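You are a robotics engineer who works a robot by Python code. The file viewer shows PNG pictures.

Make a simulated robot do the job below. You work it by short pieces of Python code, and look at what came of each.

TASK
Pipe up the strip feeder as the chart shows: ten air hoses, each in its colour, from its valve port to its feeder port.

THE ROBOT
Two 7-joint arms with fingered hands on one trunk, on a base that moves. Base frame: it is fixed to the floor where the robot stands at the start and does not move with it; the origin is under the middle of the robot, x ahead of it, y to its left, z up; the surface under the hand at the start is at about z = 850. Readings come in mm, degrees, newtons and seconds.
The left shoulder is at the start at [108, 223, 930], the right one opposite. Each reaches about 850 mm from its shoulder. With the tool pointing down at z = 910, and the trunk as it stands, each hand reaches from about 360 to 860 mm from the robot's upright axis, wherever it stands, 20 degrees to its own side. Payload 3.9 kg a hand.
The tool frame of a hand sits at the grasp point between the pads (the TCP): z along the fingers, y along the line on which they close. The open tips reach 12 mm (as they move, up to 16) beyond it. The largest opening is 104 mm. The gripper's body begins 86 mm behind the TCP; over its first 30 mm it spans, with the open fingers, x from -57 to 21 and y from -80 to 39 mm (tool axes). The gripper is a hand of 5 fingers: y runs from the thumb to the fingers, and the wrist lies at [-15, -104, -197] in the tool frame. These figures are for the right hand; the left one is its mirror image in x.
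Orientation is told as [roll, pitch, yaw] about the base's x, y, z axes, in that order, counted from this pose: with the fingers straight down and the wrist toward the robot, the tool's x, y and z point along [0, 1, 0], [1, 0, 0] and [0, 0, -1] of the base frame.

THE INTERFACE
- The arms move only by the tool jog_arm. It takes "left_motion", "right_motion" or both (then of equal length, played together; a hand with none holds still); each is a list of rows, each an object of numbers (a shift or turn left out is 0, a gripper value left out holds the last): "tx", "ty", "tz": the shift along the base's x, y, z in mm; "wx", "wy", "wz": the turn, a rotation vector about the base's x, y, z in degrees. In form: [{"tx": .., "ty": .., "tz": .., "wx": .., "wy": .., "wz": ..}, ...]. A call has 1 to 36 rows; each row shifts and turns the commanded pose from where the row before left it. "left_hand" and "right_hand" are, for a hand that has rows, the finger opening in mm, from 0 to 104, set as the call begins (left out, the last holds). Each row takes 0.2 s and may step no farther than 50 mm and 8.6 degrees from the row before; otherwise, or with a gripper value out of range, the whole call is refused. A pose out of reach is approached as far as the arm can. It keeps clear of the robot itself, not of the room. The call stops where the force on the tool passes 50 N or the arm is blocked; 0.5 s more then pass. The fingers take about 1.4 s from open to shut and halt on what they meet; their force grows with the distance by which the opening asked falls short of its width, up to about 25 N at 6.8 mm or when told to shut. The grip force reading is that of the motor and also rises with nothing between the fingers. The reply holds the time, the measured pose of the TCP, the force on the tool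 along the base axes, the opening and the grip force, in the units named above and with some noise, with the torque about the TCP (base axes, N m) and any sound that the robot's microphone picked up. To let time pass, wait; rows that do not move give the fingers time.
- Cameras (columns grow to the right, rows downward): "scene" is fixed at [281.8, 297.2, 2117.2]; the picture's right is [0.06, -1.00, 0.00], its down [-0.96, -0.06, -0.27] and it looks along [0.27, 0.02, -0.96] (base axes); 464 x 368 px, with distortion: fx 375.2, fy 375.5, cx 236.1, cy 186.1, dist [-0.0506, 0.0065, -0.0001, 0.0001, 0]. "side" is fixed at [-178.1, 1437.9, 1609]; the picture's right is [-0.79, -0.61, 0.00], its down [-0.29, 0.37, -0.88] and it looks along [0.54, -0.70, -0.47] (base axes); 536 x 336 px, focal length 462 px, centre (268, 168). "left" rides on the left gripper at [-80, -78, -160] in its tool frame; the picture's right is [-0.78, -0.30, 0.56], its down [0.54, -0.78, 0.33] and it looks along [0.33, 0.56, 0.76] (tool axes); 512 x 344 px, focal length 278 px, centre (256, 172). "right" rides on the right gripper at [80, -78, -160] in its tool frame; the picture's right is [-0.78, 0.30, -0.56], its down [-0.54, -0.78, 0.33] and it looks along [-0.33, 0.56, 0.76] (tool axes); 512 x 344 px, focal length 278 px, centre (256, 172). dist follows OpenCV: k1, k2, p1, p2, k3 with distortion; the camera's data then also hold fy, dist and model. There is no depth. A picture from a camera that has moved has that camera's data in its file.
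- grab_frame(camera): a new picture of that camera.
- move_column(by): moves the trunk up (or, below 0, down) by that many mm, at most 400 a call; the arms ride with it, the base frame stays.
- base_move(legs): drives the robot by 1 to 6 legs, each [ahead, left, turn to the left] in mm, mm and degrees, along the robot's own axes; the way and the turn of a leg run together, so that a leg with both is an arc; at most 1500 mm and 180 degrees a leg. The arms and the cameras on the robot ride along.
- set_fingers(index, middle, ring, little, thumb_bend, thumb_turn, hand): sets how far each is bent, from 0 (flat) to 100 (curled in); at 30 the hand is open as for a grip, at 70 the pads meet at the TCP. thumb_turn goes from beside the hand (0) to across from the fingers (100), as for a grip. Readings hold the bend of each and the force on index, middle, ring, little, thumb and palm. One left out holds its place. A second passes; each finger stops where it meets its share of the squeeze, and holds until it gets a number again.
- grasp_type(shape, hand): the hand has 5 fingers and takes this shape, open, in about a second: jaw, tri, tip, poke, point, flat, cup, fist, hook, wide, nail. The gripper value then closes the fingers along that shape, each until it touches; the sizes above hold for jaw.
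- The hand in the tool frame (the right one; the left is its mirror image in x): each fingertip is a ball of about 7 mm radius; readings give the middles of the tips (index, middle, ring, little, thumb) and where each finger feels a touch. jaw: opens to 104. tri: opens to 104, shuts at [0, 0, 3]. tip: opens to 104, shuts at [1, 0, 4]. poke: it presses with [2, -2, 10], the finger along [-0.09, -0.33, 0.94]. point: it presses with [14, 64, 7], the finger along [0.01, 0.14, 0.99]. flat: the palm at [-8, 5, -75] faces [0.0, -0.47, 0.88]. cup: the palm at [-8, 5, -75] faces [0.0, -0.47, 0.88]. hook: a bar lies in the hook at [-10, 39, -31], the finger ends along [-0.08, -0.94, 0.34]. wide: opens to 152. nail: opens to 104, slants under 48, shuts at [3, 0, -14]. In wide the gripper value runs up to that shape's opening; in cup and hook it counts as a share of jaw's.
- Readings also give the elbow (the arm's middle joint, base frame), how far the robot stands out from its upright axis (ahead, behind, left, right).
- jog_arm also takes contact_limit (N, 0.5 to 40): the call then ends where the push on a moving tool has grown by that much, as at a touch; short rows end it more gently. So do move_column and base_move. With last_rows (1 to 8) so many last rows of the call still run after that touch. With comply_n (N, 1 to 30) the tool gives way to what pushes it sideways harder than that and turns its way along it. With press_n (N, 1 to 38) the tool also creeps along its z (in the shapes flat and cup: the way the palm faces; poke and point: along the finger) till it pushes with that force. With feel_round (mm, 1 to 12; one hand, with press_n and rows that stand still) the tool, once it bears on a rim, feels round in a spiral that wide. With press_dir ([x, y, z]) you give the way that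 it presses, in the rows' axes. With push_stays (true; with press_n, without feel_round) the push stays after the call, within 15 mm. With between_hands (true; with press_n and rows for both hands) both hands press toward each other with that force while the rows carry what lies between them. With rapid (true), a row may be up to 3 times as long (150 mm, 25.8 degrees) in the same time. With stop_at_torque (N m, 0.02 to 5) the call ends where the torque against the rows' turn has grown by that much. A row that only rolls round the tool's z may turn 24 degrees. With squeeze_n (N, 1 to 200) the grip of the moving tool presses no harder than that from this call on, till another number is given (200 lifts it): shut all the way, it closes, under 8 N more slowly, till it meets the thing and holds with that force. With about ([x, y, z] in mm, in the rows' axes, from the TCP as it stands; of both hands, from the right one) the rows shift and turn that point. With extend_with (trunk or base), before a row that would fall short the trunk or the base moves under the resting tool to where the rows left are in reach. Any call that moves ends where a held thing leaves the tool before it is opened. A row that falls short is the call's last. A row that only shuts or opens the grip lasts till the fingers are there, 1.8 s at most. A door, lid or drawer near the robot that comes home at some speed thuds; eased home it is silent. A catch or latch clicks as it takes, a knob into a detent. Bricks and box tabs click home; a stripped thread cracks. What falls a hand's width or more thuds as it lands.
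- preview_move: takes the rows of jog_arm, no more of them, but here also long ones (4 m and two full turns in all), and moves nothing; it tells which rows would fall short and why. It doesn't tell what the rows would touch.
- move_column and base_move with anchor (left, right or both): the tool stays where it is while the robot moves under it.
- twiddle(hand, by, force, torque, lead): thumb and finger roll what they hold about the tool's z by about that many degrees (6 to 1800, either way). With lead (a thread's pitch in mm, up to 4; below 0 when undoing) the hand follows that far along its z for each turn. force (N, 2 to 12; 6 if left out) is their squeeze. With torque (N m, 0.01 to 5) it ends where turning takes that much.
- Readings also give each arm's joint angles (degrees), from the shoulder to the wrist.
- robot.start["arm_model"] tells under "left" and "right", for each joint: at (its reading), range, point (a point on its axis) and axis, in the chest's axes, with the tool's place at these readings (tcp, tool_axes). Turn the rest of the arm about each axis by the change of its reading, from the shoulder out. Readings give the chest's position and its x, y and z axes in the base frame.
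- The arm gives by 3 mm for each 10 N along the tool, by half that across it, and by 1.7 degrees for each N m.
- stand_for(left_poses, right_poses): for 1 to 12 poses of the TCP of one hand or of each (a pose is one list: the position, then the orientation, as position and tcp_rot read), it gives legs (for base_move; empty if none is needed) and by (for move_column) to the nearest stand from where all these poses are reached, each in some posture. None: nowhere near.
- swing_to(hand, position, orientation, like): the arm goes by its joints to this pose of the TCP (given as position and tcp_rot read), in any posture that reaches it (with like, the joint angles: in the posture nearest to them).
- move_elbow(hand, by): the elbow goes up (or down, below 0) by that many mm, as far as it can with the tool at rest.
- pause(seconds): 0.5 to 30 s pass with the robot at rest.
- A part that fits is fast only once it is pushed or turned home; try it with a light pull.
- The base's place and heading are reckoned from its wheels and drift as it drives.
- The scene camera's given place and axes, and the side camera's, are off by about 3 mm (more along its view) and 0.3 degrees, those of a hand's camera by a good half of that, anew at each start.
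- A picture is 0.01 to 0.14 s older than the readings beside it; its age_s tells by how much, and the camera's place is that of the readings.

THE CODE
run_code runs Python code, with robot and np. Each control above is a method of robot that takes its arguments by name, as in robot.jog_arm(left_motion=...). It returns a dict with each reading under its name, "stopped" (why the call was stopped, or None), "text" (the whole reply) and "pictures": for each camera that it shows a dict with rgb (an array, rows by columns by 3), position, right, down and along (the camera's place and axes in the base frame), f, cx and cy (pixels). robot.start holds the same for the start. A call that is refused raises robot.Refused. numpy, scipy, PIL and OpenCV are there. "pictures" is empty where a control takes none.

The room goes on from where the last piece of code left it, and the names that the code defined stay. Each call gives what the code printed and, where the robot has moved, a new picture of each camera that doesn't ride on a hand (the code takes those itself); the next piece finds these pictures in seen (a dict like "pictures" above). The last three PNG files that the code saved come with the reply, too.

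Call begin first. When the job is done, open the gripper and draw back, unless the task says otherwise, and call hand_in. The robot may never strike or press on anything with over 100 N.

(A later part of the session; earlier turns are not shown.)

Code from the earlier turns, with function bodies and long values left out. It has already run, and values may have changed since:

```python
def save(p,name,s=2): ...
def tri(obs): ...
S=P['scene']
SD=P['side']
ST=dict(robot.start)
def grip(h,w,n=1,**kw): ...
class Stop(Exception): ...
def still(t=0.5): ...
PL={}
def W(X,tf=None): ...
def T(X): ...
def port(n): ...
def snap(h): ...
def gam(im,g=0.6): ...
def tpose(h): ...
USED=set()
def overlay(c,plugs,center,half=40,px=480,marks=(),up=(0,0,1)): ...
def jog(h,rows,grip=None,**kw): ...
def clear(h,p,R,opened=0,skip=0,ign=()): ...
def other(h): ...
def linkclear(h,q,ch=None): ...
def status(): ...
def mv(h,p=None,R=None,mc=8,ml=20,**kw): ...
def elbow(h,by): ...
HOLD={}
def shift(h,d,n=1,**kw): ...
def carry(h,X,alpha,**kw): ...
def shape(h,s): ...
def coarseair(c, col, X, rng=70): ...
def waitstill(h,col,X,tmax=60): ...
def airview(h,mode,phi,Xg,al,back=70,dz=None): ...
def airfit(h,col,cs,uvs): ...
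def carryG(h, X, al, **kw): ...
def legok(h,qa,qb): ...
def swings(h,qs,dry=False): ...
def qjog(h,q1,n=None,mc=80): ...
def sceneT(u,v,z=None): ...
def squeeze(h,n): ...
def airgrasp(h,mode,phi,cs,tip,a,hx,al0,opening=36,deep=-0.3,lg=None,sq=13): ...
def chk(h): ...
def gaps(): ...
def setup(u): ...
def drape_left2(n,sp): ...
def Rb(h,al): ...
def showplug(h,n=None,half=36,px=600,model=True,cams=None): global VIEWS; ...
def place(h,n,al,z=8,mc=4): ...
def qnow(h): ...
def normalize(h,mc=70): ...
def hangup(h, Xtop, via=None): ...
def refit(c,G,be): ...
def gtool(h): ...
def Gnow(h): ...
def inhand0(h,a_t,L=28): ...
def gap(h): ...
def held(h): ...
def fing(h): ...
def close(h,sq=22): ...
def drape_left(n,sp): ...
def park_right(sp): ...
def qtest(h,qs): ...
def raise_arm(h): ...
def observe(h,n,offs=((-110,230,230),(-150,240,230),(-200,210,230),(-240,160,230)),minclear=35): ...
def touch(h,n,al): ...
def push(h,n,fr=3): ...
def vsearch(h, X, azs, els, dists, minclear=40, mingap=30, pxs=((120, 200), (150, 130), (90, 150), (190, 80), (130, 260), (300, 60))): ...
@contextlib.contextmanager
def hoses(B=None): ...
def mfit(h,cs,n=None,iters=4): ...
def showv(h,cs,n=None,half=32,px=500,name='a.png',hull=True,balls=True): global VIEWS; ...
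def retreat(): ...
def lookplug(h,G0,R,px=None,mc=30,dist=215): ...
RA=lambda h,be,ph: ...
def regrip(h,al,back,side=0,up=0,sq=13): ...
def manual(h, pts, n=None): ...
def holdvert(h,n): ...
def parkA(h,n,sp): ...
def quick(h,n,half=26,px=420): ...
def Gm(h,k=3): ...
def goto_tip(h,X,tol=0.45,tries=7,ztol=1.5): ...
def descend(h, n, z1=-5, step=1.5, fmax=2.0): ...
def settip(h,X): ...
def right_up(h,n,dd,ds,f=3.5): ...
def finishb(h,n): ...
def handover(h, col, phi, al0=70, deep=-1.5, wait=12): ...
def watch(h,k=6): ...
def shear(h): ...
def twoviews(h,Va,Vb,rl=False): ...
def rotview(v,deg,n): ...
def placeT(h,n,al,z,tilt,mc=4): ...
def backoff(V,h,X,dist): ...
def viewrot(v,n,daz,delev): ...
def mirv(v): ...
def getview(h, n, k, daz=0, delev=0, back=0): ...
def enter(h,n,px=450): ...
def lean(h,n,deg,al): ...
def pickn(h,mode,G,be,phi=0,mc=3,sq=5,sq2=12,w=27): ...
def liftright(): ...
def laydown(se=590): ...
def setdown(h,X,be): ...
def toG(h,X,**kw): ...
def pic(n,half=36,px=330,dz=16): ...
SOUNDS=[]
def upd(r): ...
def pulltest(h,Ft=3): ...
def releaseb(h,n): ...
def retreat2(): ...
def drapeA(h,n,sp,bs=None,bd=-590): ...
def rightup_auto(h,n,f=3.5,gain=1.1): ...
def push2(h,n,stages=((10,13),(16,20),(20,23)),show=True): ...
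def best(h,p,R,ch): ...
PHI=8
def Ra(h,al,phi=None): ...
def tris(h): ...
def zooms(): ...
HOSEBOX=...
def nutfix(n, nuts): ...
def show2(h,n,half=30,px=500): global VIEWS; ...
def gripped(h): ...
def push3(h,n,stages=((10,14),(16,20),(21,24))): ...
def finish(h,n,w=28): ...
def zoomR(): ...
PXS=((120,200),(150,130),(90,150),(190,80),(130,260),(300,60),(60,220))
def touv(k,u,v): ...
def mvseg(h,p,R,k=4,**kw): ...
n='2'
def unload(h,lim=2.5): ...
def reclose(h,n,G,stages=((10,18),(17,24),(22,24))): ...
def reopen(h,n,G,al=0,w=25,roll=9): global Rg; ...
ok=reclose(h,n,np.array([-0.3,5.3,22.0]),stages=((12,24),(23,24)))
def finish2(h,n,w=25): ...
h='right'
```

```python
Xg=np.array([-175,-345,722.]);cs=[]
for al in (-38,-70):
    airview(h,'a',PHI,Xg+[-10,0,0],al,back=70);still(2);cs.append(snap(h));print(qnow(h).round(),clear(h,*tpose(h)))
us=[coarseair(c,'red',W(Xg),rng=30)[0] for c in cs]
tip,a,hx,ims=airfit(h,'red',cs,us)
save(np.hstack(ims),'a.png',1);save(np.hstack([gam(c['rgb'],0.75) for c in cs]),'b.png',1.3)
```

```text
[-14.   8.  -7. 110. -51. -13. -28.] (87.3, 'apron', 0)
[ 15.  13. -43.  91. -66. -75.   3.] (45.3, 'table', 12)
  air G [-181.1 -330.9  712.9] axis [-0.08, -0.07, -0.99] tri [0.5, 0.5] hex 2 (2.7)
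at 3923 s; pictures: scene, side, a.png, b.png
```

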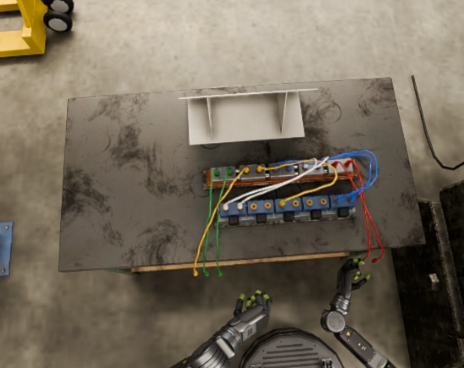

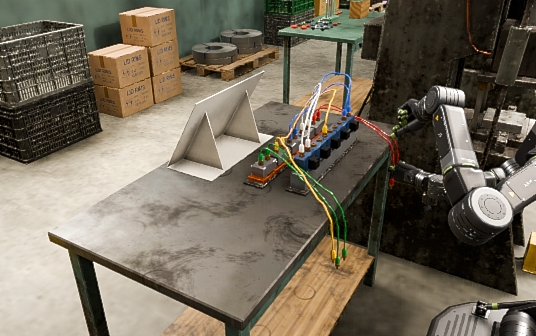

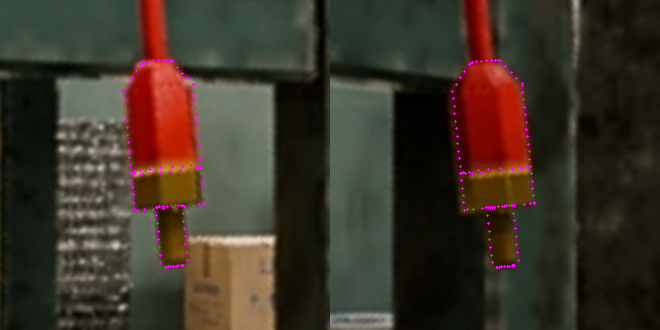

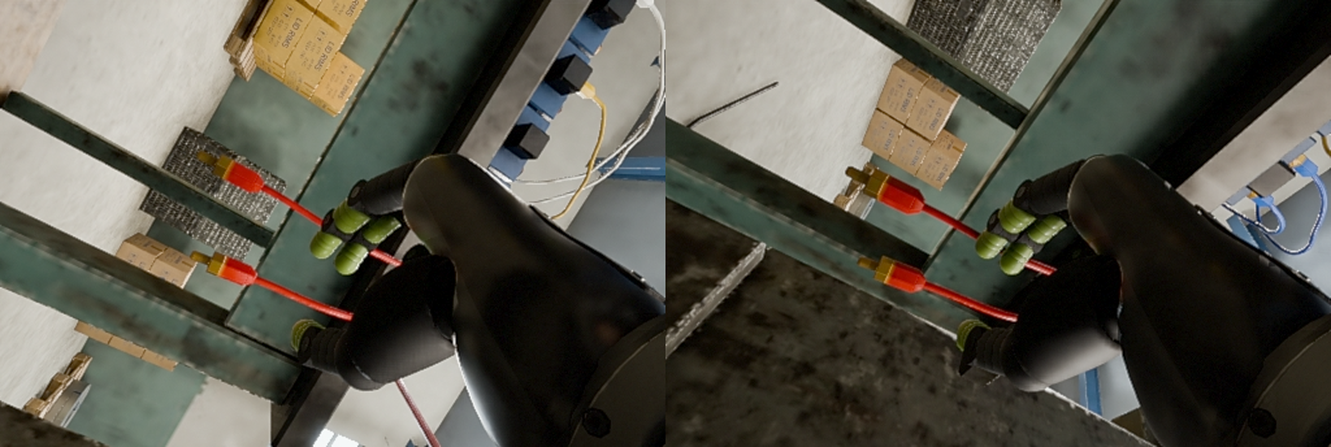

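```python
mv(h,[-250,-285,725],Ra(h,-45),step=25)
ok,ims=airgrasp('right','a',PHI,cs,tip,a,hx-7,-40,opening=32,deep=1.8,lg=29.8,sq=12)
save(np.hstack(ims),'a.png',1);print(ok,Gnow(h));status()
```

```text
al -35 correction [ 0.2 -0.4 -1.3]
  gap 23.6 gf 12.0 ff [7.5, 6.1, 0.0, 0.0, 13.8, 0.1] tips [11.1, 6.4, 4.4] [-9.3, 9.9, 5.0] [-0.6, -15.3, 2.8] G [-181.3 -335.   711.7] F [0.5, 0.0, 0.1]
True [-181.3 -335.   711.7]
left [-270.2  148.  1080.8] elbow [-539.5  474.  1078.1] hand (237.5, 'sol', 0) links (391, 'table', 0) q [ 69  66 -36 129  88 -66 -45]
right [-182.2 -330.   712.1] elbow [-622.3 -475.4  878.7] hand (35.4, 'apron', 0) links (69, 'guard', 0) q [ 13  41 -47  95 -60 -37  17]
at 3933 s; pictures: scene, side, a.png
```

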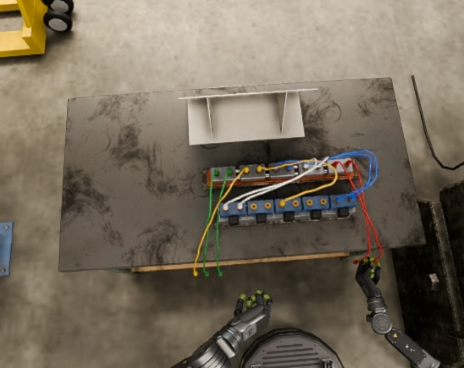

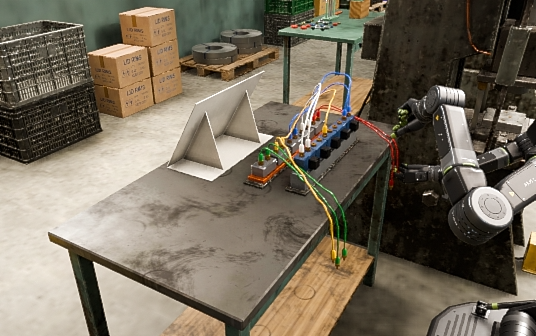

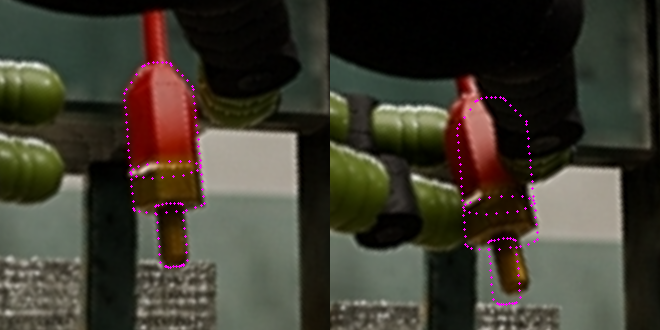

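```python
n='4'
def carryS(h,pts,step=22):
    for X,al in pts:
        lk=linkclear(h,ST[h+'_joint angles'])
        if lk[0]<85 and lk[1]=='guard': elbow(h,-35)
        carryG(h,X,al,step=step);chk(h);F=np.array(ST[h+'_force']);print(X,F,linkclear(h,ST[h+'_joint angles']),qnow(h).round())
        if np.linalg.norm(F)>3.0: raise Stop('tension')
carryS(h,[((-210,-325,770),-45),((-222,-325,860),-48),((-205,-330,950),-48),((-140,-350,1030),-45),((-40,-375,1070),-40),((70,-385,1100),-35)])
zoomR()
```

```text
elbow right [-655.9 -439.   846.7] None
(-210, -325, 770) [ 0.2  0.5 -0.8] (141, 'guard', 0) [  2.  30. -30. 107. -58. -43.  -1.]
(-222, -325, 860) [-0.7 -0.3  0.1] (123, 'guard', 0) [  4.  32. -28. 123. -43. -55. -17.]
(-205, -330, 950) [-0.6  0.4 -0.7] (77, 'guard', 0) [ 16.  35. -27. 131. -26. -67. -30.]
elbow right [-621.5 -398.4  832.4] None
(-140, -350, 1030) [ 0.2 -0.3  0.1] (86, 'guard', 0) [ 30.  29. -16. 124.  -6. -67. -49.]
(-40, -375, 1070) [-0.5 -0.3 -0.2] (76, 'guard', 0) [ 46.  31. -18. 103.   9. -55. -56.]
elbow right [-465.9 -361.4  895.3] None
(70, -385, 1100) [-0.5  0.3 -0.4] (146, 'guard', 0) [ 62.  18.  -9.  72.  19. -44. -83.]
at 3946 s; pictures: scene, side, z.png
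```

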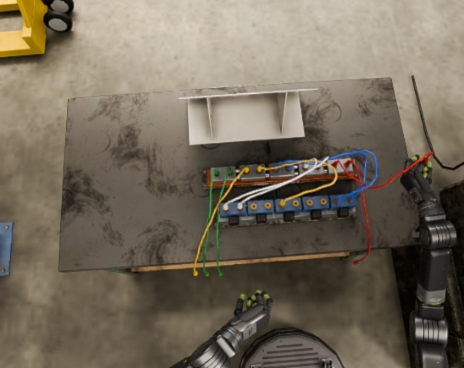

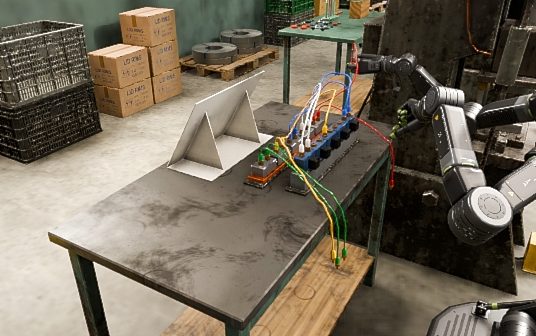

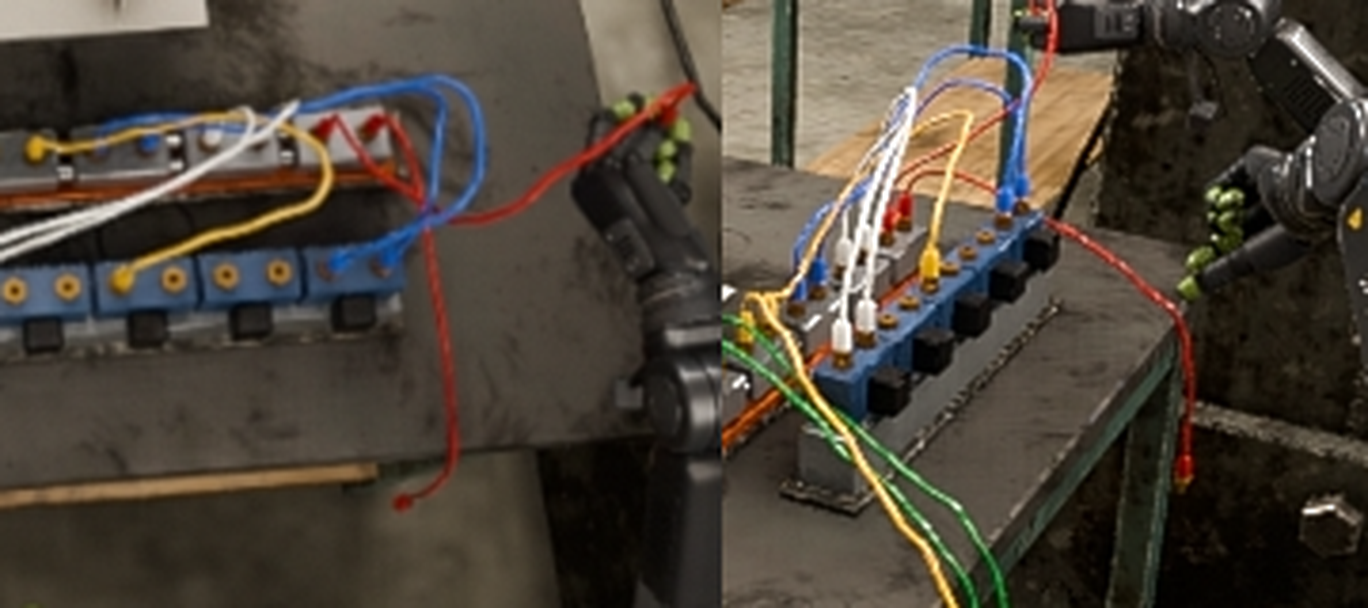

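```python
carryS(h,[((110,-400,1170),-35),((140,-390,1230),-32)])
zoomR()
```

```text
(110, -400, 1170) [-0.5 -0.4  1.1] (156, 'guard', 0) [ 78.  17. -12.  53.  25. -42. -89.]
(140, -390, 1230) [ 0.4  1.5 -0.6] (159, 'wheel', 6) [  95.   13.  -13.   28.   34.  -36. -103.]
at 3949 s; pictures: scene, side, z.png
```

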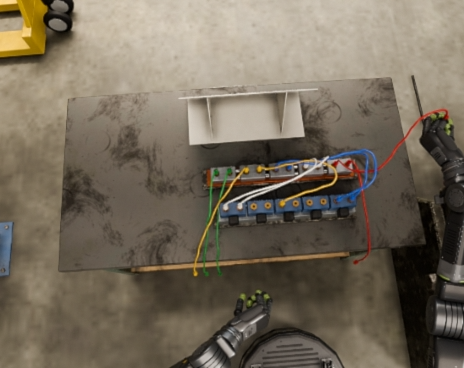

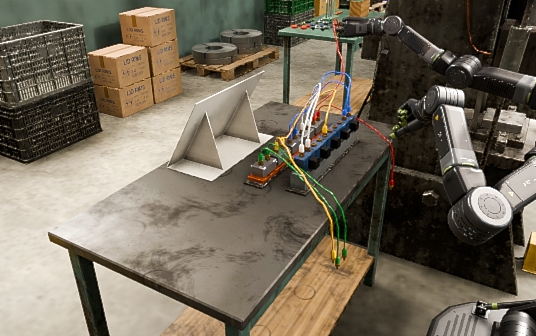

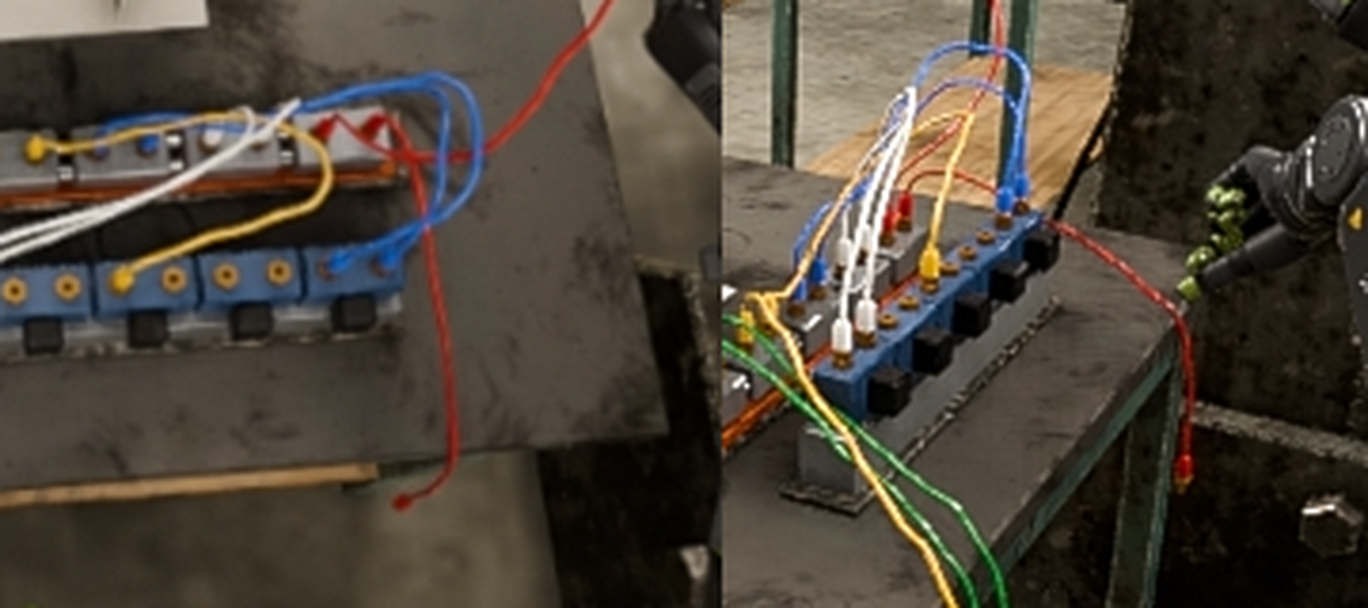

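```python
carryS(h,[((125,-310,1275),-25),((100,-210,1300),-18),((35,-120,1290),-12),((-35,-70,1220),-10)])
zoomR()
```

```text
(125, -310, 1275) [ 0.9 -0.4 -0.7] (201, 'guard', 0) [ 96.  10. -14.  36.  34. -44. -98.]
(100, -210, 1300) [-0.4 -1.1 -0.5] (231, 'guard', 0) [ 96.   5. -16.  44.  33. -50. -93.]
(35, -120, 1290) [ 0.3 -0.1 -1.2] (219, 'guard', 0) [ 89.   8. -31.  68.  35. -57. -74.]
(-35, -70, 1220) [-0.4 -0.5 -0.1] (190, 'guard', 0) [ 79.  13. -41.  92.  27. -61. -55.]
at 3956 s; pictures: scene, side, z.png
```

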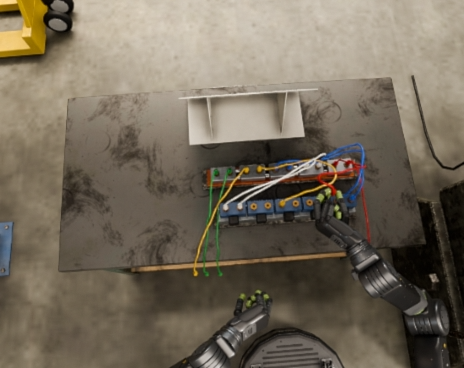

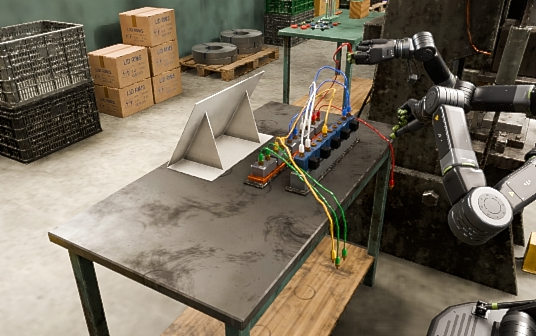

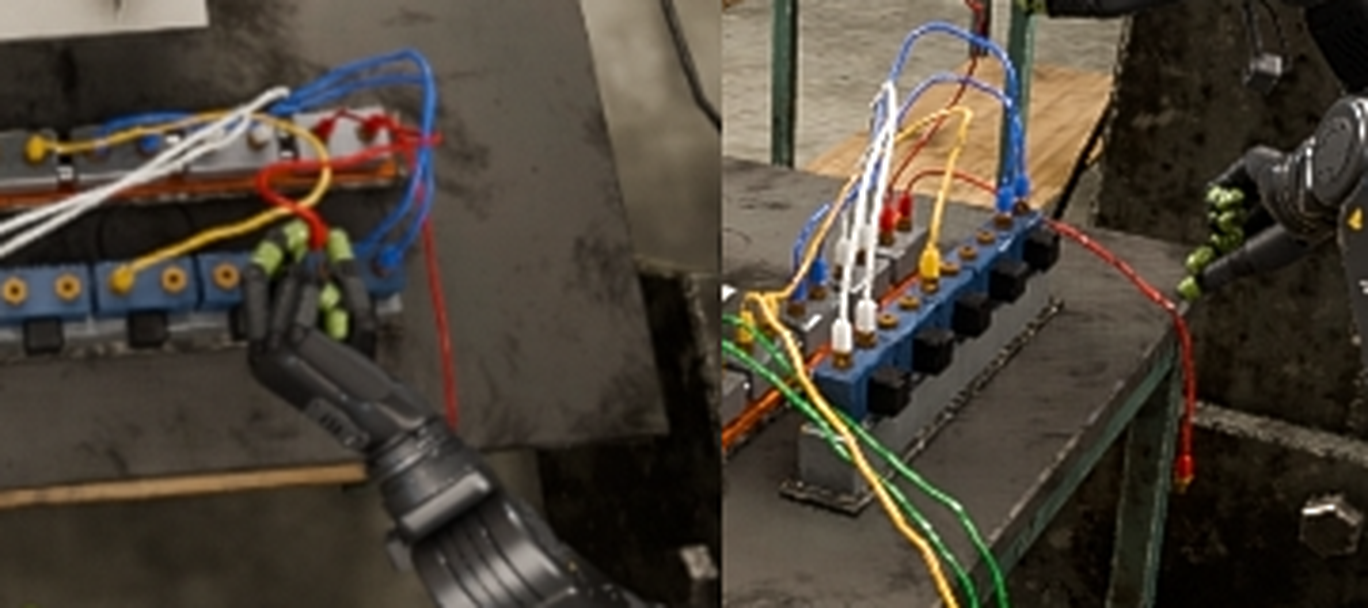

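```python
carryS(h,[((-40,-66,1130),-8),((-35,-66,1055),-8)],step=18)
zoomR()
carry(h,PL[n]+[0,0,16],-5,step=12,mc=2);chk(h)
HOSEBOX['h1']=([-25,-330,851],[150,330,972]);HOSEBOX['h2']=([-130,-380,650],[-25,-240,960]);HOSEBOX['h2b']=([-130,230,650],[-25,380,960])
HOSEBOX['loop']=([-8,-255,951],[160,205,1220])
shape('left','tip');grip('left',60)
with hoses(): Vv=vsearch('left',PL[n]+[0,0,10],(44,38,50,32),(7,10,4),(250,280,310,340),minclear=24,pxs=PXS)
```

```text
(-40, -66, 1130) [-0.7  0.2  0.1] (165, 'guard', 0) [ 67.  16. -43.  97.  22. -53. -54.]
(-35, -66, 1055) [-0.2  0.   0. ] (158, 'guard', 0) [ 59.  17. -45.  96.  16. -44. -53.]
view left 280 44 7 (60, 220) 75 tcp [ -50.    32.4 1096.6] (27.4, 'loop', 5) 49 (73, 'h2b', 7) [  53.   22.  -23.   80.  117.  -38. -110.]
at 3964 s; pictures: scene, side, z.png
```

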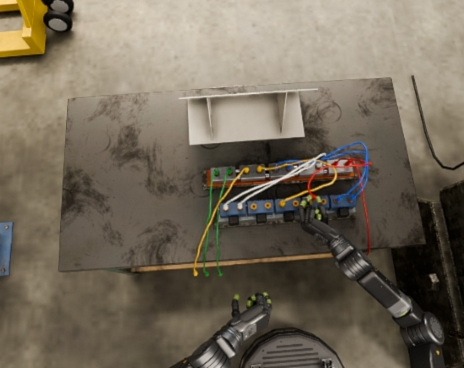

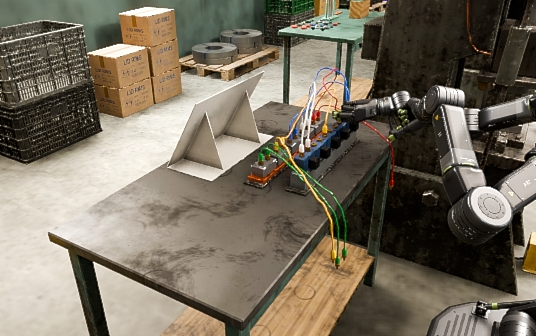

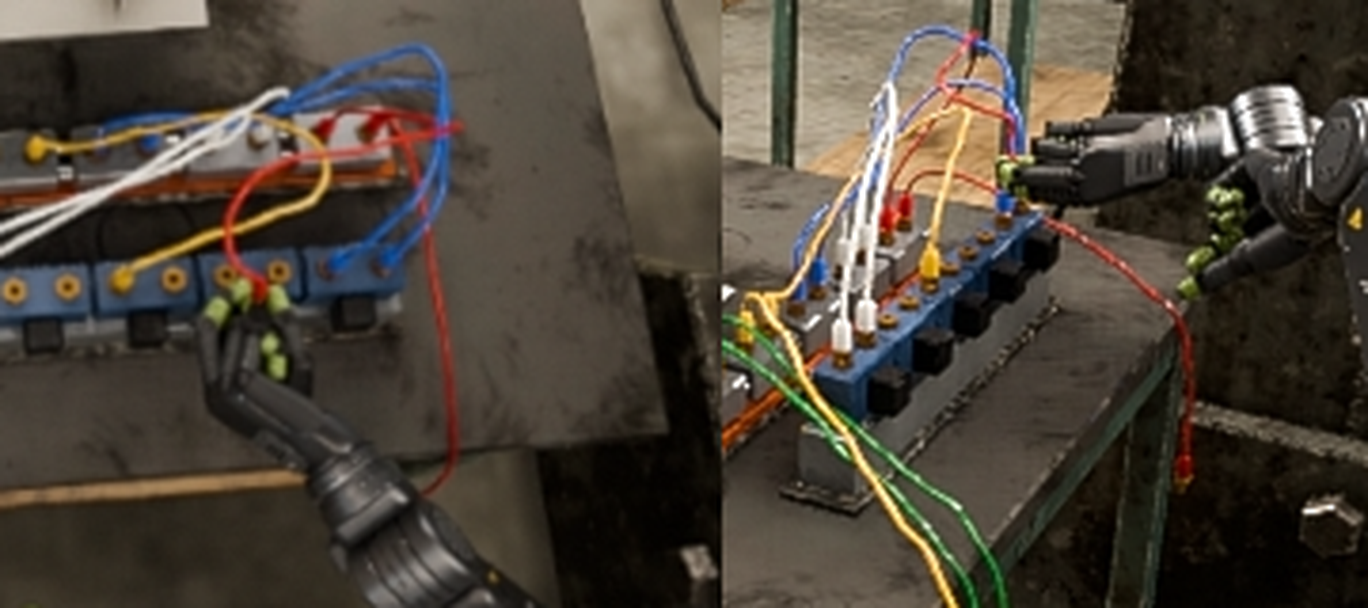

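```python
with hoses(): mv('left',*Vv,step=25)
show2(h,n)
```

```text
tip [ 0.  -0.7 15.3] G [ 0.3 -0.1 45.4] F [-0.9, -0.5, -0.3] ([[10.5, 7.5, 4.2], [-9.3, 9.9, 5.0], [-0.5, -14.6, 3.1]], [8.0, 5.8, 14.2])
at 3967 s; pictures: scene, side, a.png
```

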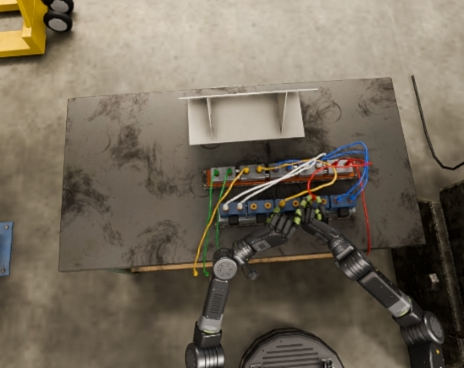

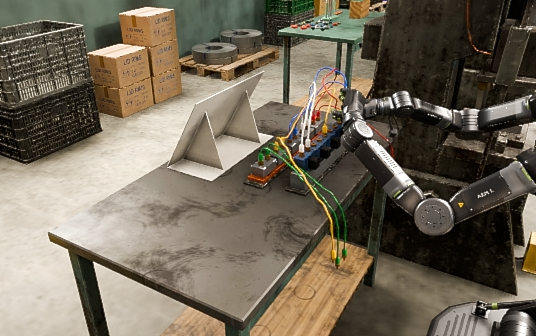

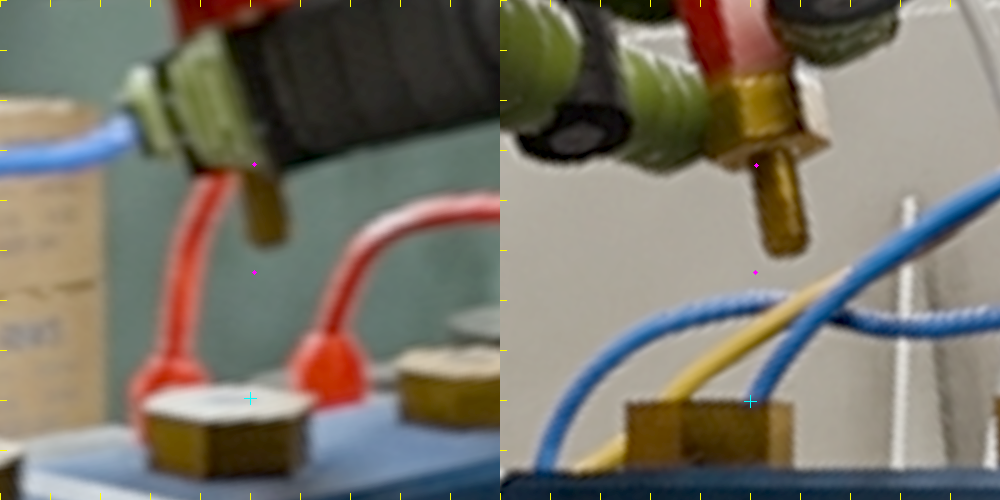

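```python
nutfix(n,[(229,403),(711,402)]);manual(h,[(0,269,244),(None,259,178),(0,788,253),(13,769,148),(None,757,80)],n)
place(h,n,-5,z=5,mc=1);show2(h,n)
```

```text
tip [ 2.4 -9.  18.1] tilt d 0.5 s -10.4 | phi 9.5 L 28.5 off [-1.  -3.6  2.1] res [-0.3, 1.1, 0.1, 0.3, -0.9, -0.0, -0.2, -0.3]
  centred [-0.9  0.6  5.6] 2
  tip [0.1 0.4 5.9] G [-1.5  4.6 35.7] F [0.1, -0.2, 0.5] ([[9.2, 7.2, 4.7], [-9.3, 9.9, 5.0], [-2.4, -13.4, 3.0]], [8.5, 5.6, 14.0])
at 3971 s; pictures: scene, side, a.png
```

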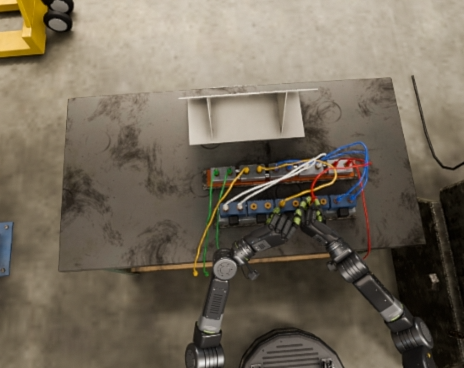

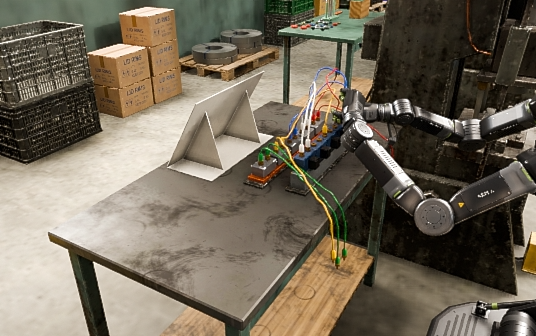

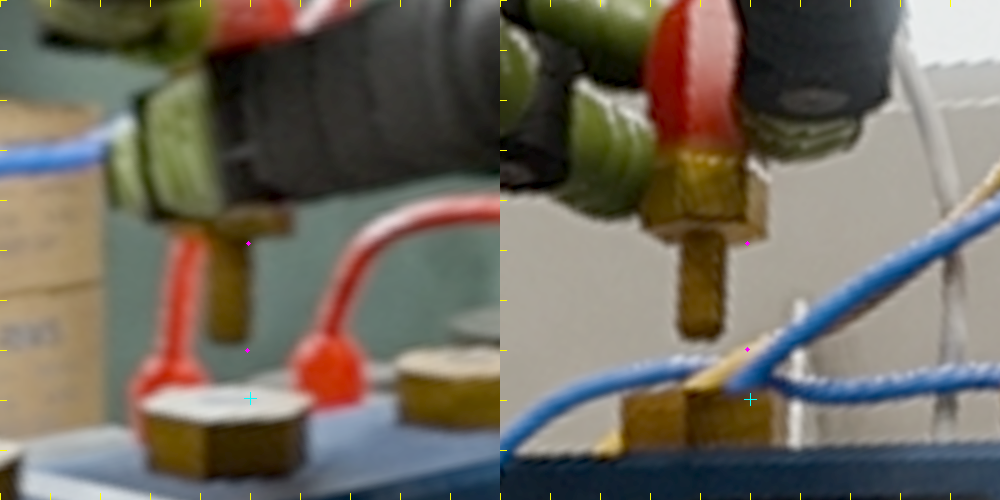

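```python
settip(h,PL[n]+[-0.3,0.1,6.6])
r=shift(h,[0.3,0,-13],13,contact_limit=2.5);print(r['stopped']);show2(h,n)
```

```text
stopped in row 13 (right hand): the force on the tool changed by as much as was asked; the commanded pose now lies on the row's line, as far along as the tool got
  tip [ 0.  -0.1 -3.8] G [-1.2  4.3 25.2] F [0.1, 1.1, 1.0] ([[9.9, 6.5, 5.0], [-9.5, 10.3, 4.9], [-2.4, -13.4, 3.0]], [8.0, 6.8, 13.8])
at 3975 s; pictures: scene, side, a.png
```

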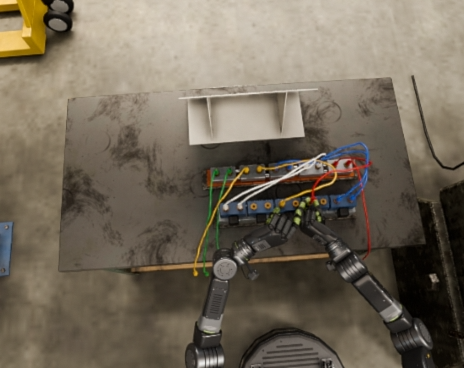

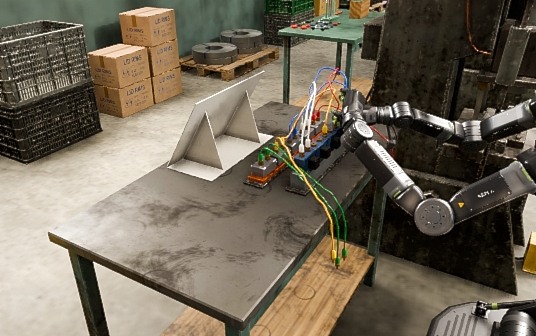

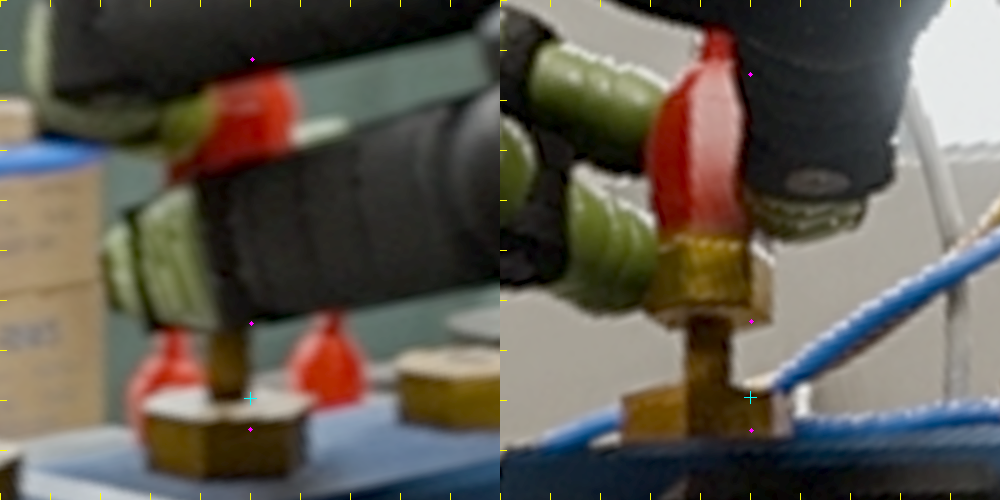

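```python
settip(h,PL[n]+[0,0,-3.8]);ok=push3(h,n,stages=((10,16),(17,23),(22,24)));print(ok)
```

```text
press 10 [-0.9  0.1 -9.2] [0.7, 1.8, 6.7] ([[9.9, 6.5, 5.0], [-10.0, 9.4, 3.8], [-3.0, -14.3, 3.2]], [9.2, 9.0, 17.4])
  press 17 [ -0.2   2.6 -13.2] [0.1, 1.8, 14.7] ([[8.9, 5.4, 4.9], [-4.6, 9.9, 3.9], [-6.1, -13.8, 3.0]], [14.5, 12.6, 25.3])
  press 22 [ -1.8   1.9 -16.9] [2.6, 1.7, 19.1] ([[10.3, 4.9, 5.1], [-5.4, 8.5, 3.6], [-9.4, -13.4, 1.6]], [13.3, 12.6, 24.5])
   []
  tip [ -1.8   1.9 -17.1] G [-4.6  4.8 14.7] F [1.5, 2.8, 19.9] ([[10.3, 4.9, 5.1], [-5.4, 8.5, 3.6], [-10.2, -12.8, 1.3]], [13.4, 12.8, 24.1])
False
at 3983 s; pictures: scene, side, a.png
```

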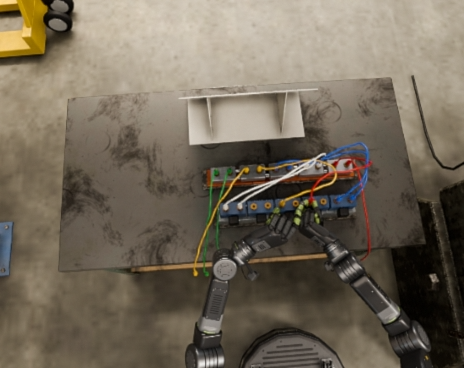

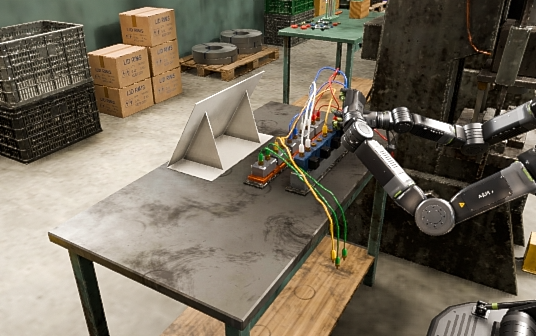

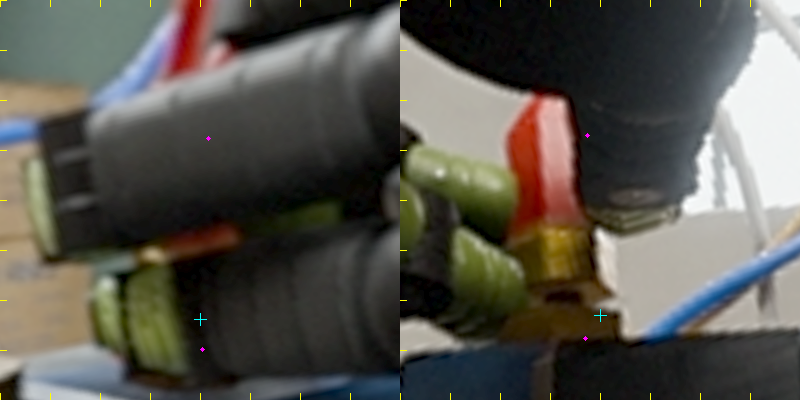

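```python
reopen(h,n,np.array([-1.0,3.0,24.0]),al=-5)
```

```text
[-1.0, 2.6, 0.8] [-2.4  5.5 14.9]
  tip [ 1.2 -2.7 -3.2] G [-0.6  4.3 24.9] F [-0.8, -0.3, -0.1] ([[8.4, 20.0, 5.0], [-7.9, 19.3, 3.9], [-0.1, -21.0, 2.9]], [0.1, 0.0, 0.0])
at 3994 s; pictures: scene, side, a.png
```

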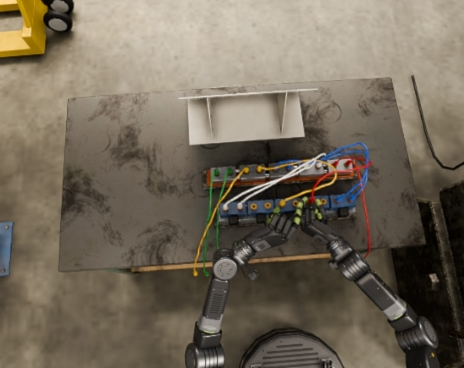

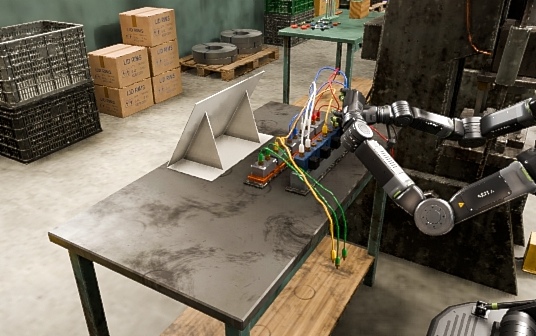

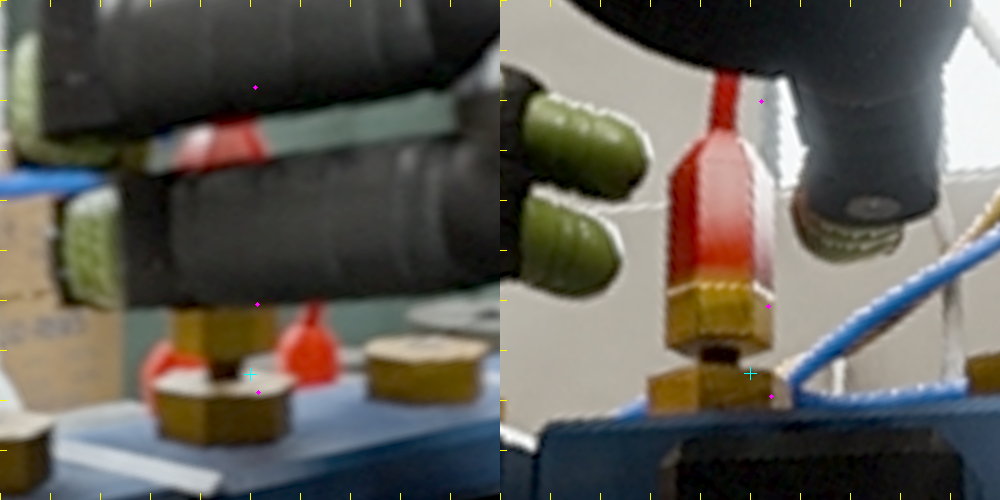

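```python
ok=reclose(h,n,np.array([-0.8,2.8,24.2]),stages=((12,24),(23,24)));print(ok)
```

```text
gap 23.1 gf 11.8 ff [5.8, 5.8, 0.0, 0.0, 11.0, 0.1] tips [8.9, 10.6, 3.9] [-9.4, 11.1, 4.1] [0.1, -12.2, 2.7] G [ -1.4 -62.8 995.2] F [-1.0, 0.8, 0.3]
  press 12 [ -1.5   1.  -12.6] [-1.5, 0.6, 7.5] ([[8.6, 10.0, 4.2], [-14.1, 10.1, 4.1], [-3.5, -10.8, 3.0]], [11.5, 9.9, 24.1])
  press 23 [ -2.3   2.1 -20.6] [-1.2, 1.5, 19.9] ([[8.6, 10.0, 4.2], [-15.4, 10.8, 5.2], [-6.2, -10.0, 1.5]], [11.2, 14.2, 22.4])
   ['heard: snap']
  tip [ -2.4   2.2 -20.7] G [-4.2  5.1 17.7] F [-1.1, 0.5, 20.0] ([[8.6, 10.0, 4.2], [-15.4, 10.8, 5.2], [-6.2, -10.0, 1.5]], [11.4, 14.1, 22.4])
True
at 4004 s; pictures: scene, side, a.png
```

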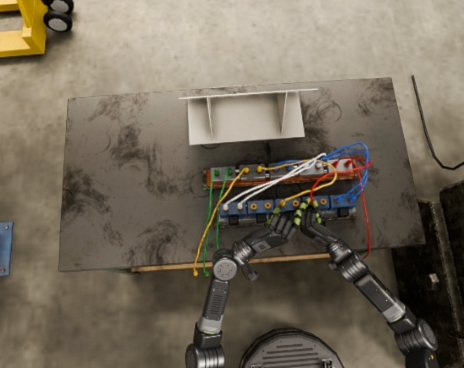

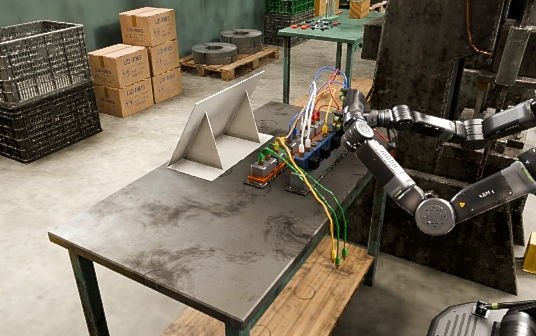

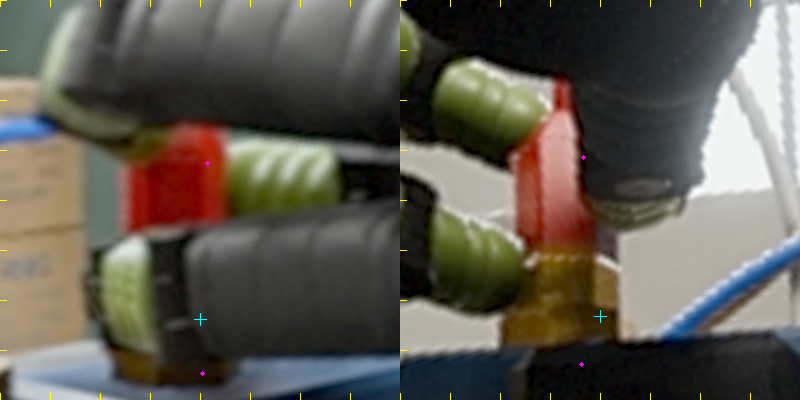

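```python
def gentle(h,Ft=2.5):
    unload(h,3);z0=Gnow(h)[2]
    for i in range(12):
        jog(h,[dict(tz=1.0)]+[{}]*3);F=ST[h+'_mean force'][2]
        if F<-Ft or Gnow(h)[2]-z0>5: break
    print('  pull F %.1f dz %.1f'%(F,Gnow(h)[2]-z0))
    jog(h,[{}]*5,press_n=8,press_dir=[0,0,-1]);print('  back',ST[h+'_force'])
gentle(h);finish2(h,n);zoomR()
```

```text
pull F -3.3 dz -0.5
  back [-2.9, 0.0, 8.2]
  open F [0.0, -0.1, 0.4] [0.0, 0.1, 0.0]
   None [0.1, -0.3, 0.3]
   None [-0.1, -0.6, 0.6]
at 4032 s; pictures: scene, side, a.png, z.png
```

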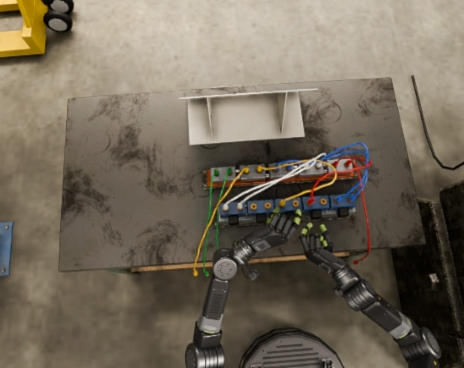

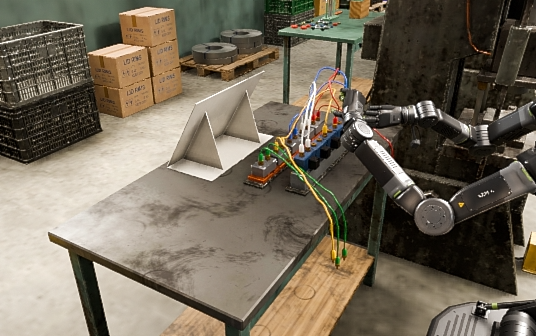

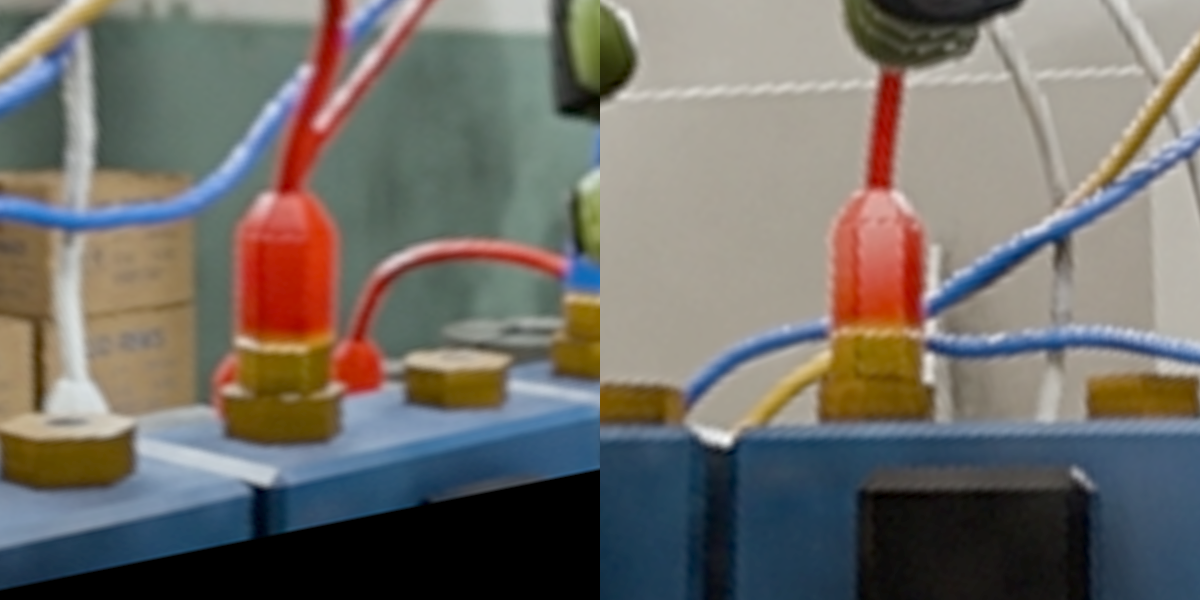

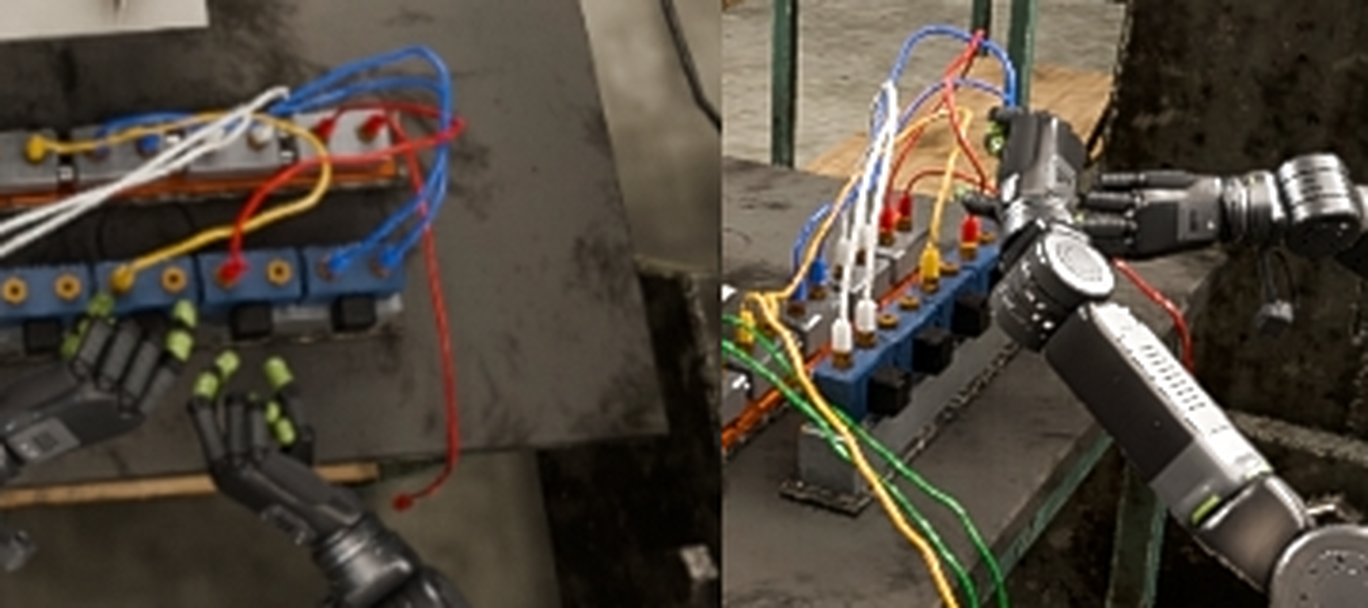

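```python
mvseg('right',[-170,-170,1030],Ra('right',-25,15),k=2,step=25)
mvseg('right',[-240,-230,950],Ra('right',-45,15),k=2,step=25)
mvseg('right',[-255,-235,820],Ra('right',-45,10),k=2,step=25)
Xg=np.array([-176,-278,700.]);cs=[]
for al in (-33,-70):
    airview(h,'a',PHI,Xg+[-8,0,0],al,back=70);c,u=waitstill(h,'red',Xg);cs.append(c);print(qnow(h).round(),clear(h,*tpose(h)))
us=[coarseair(c,'red',W(Xg),rng=40)[0] for c in cs]
tip,a,hx,ims=airfit(h,'red',cs,us)
save(np.hstack(ims),'a.png',1)
```

```text
seg (134, 'guard', 0) [ 41  21 -37 119   4 -57 -45]
  seg (118, 'guard', 0) [ 40  24 -34 130   2 -75 -44]
  seg (121, 'guard', 0) [ 31  24 -37 134 -14 -80 -39]
  seg (124, 'guard', 0) [ 22  24 -40 136 -30 -82 -33]
  seg (126, 'guard', 0) [ 12  27 -43 130 -42 -71 -22]
  seg (136, 'guard', 0) [  6  28 -45 121 -54 -63 -10]
[  4.  34. -48. 105. -69. -45.  13.] (91.0, 'apron', 0)
[ 15.   1. -42.  79. -76. -74.   6.] (43.9, 'apron', 2)
  air G [-177.4 -270.9  682.1] axis [-0.02, -0.04, -1.0] tri [0.7, 0.7] hex 26 (2.7)
at 4051 s; pictures: scene, side, a.png
```

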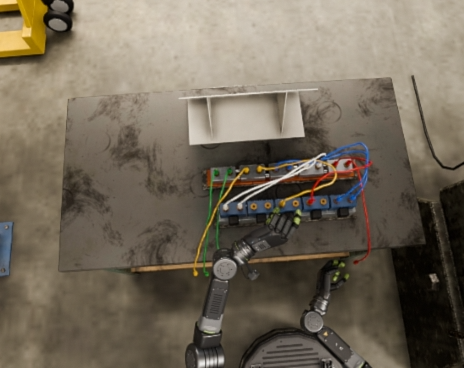

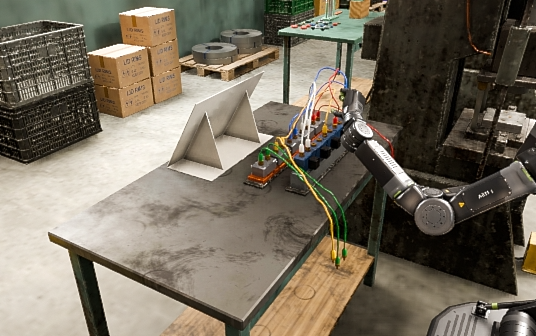

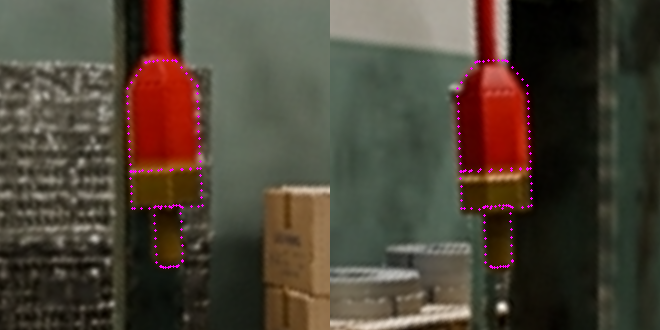

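```python
n='3'
ok,ims=airgrasp('right','a',PHI,cs,tip,a,hx+2,-50,opening=34,deep=1.8,lg=29.0,sq=12)
save(np.hstack(ims),'a.png',1);print(ok,Gnow(h));status()
```

```text
al -62 correction [-0.1 -0.5 -0.5]
  gap 24.2 gf 12.0 ff [4.7, 7.4, 0.1, 0.0, 12.0, 0.1] tips [9.2, 9.6, 4.0] [-8.6, 8.6, 4.3] [1.7, -15.0, 3.1] G [-179.  -274.6  679.8] F [-0.3, -0.1, -0.6]
True [-179.  -274.6  679.8]
left [ -50.9   30.5 1099.4] elbow [-436.8  291.9  936.1] hand (82.1, 'plug6', 5) links (135, 'sol', 7) q [  53   21  -22   81  114  -39 -108]
right [-178.  -270.1  681.1] elbow [-592.9 -319.   813.9] hand (33.7, 'apron', 12) links (196, 'guard', 0) q [ 17  12 -43  74 -74 -62  15]
at 4057 s; pictures: scene, side, a.png
```

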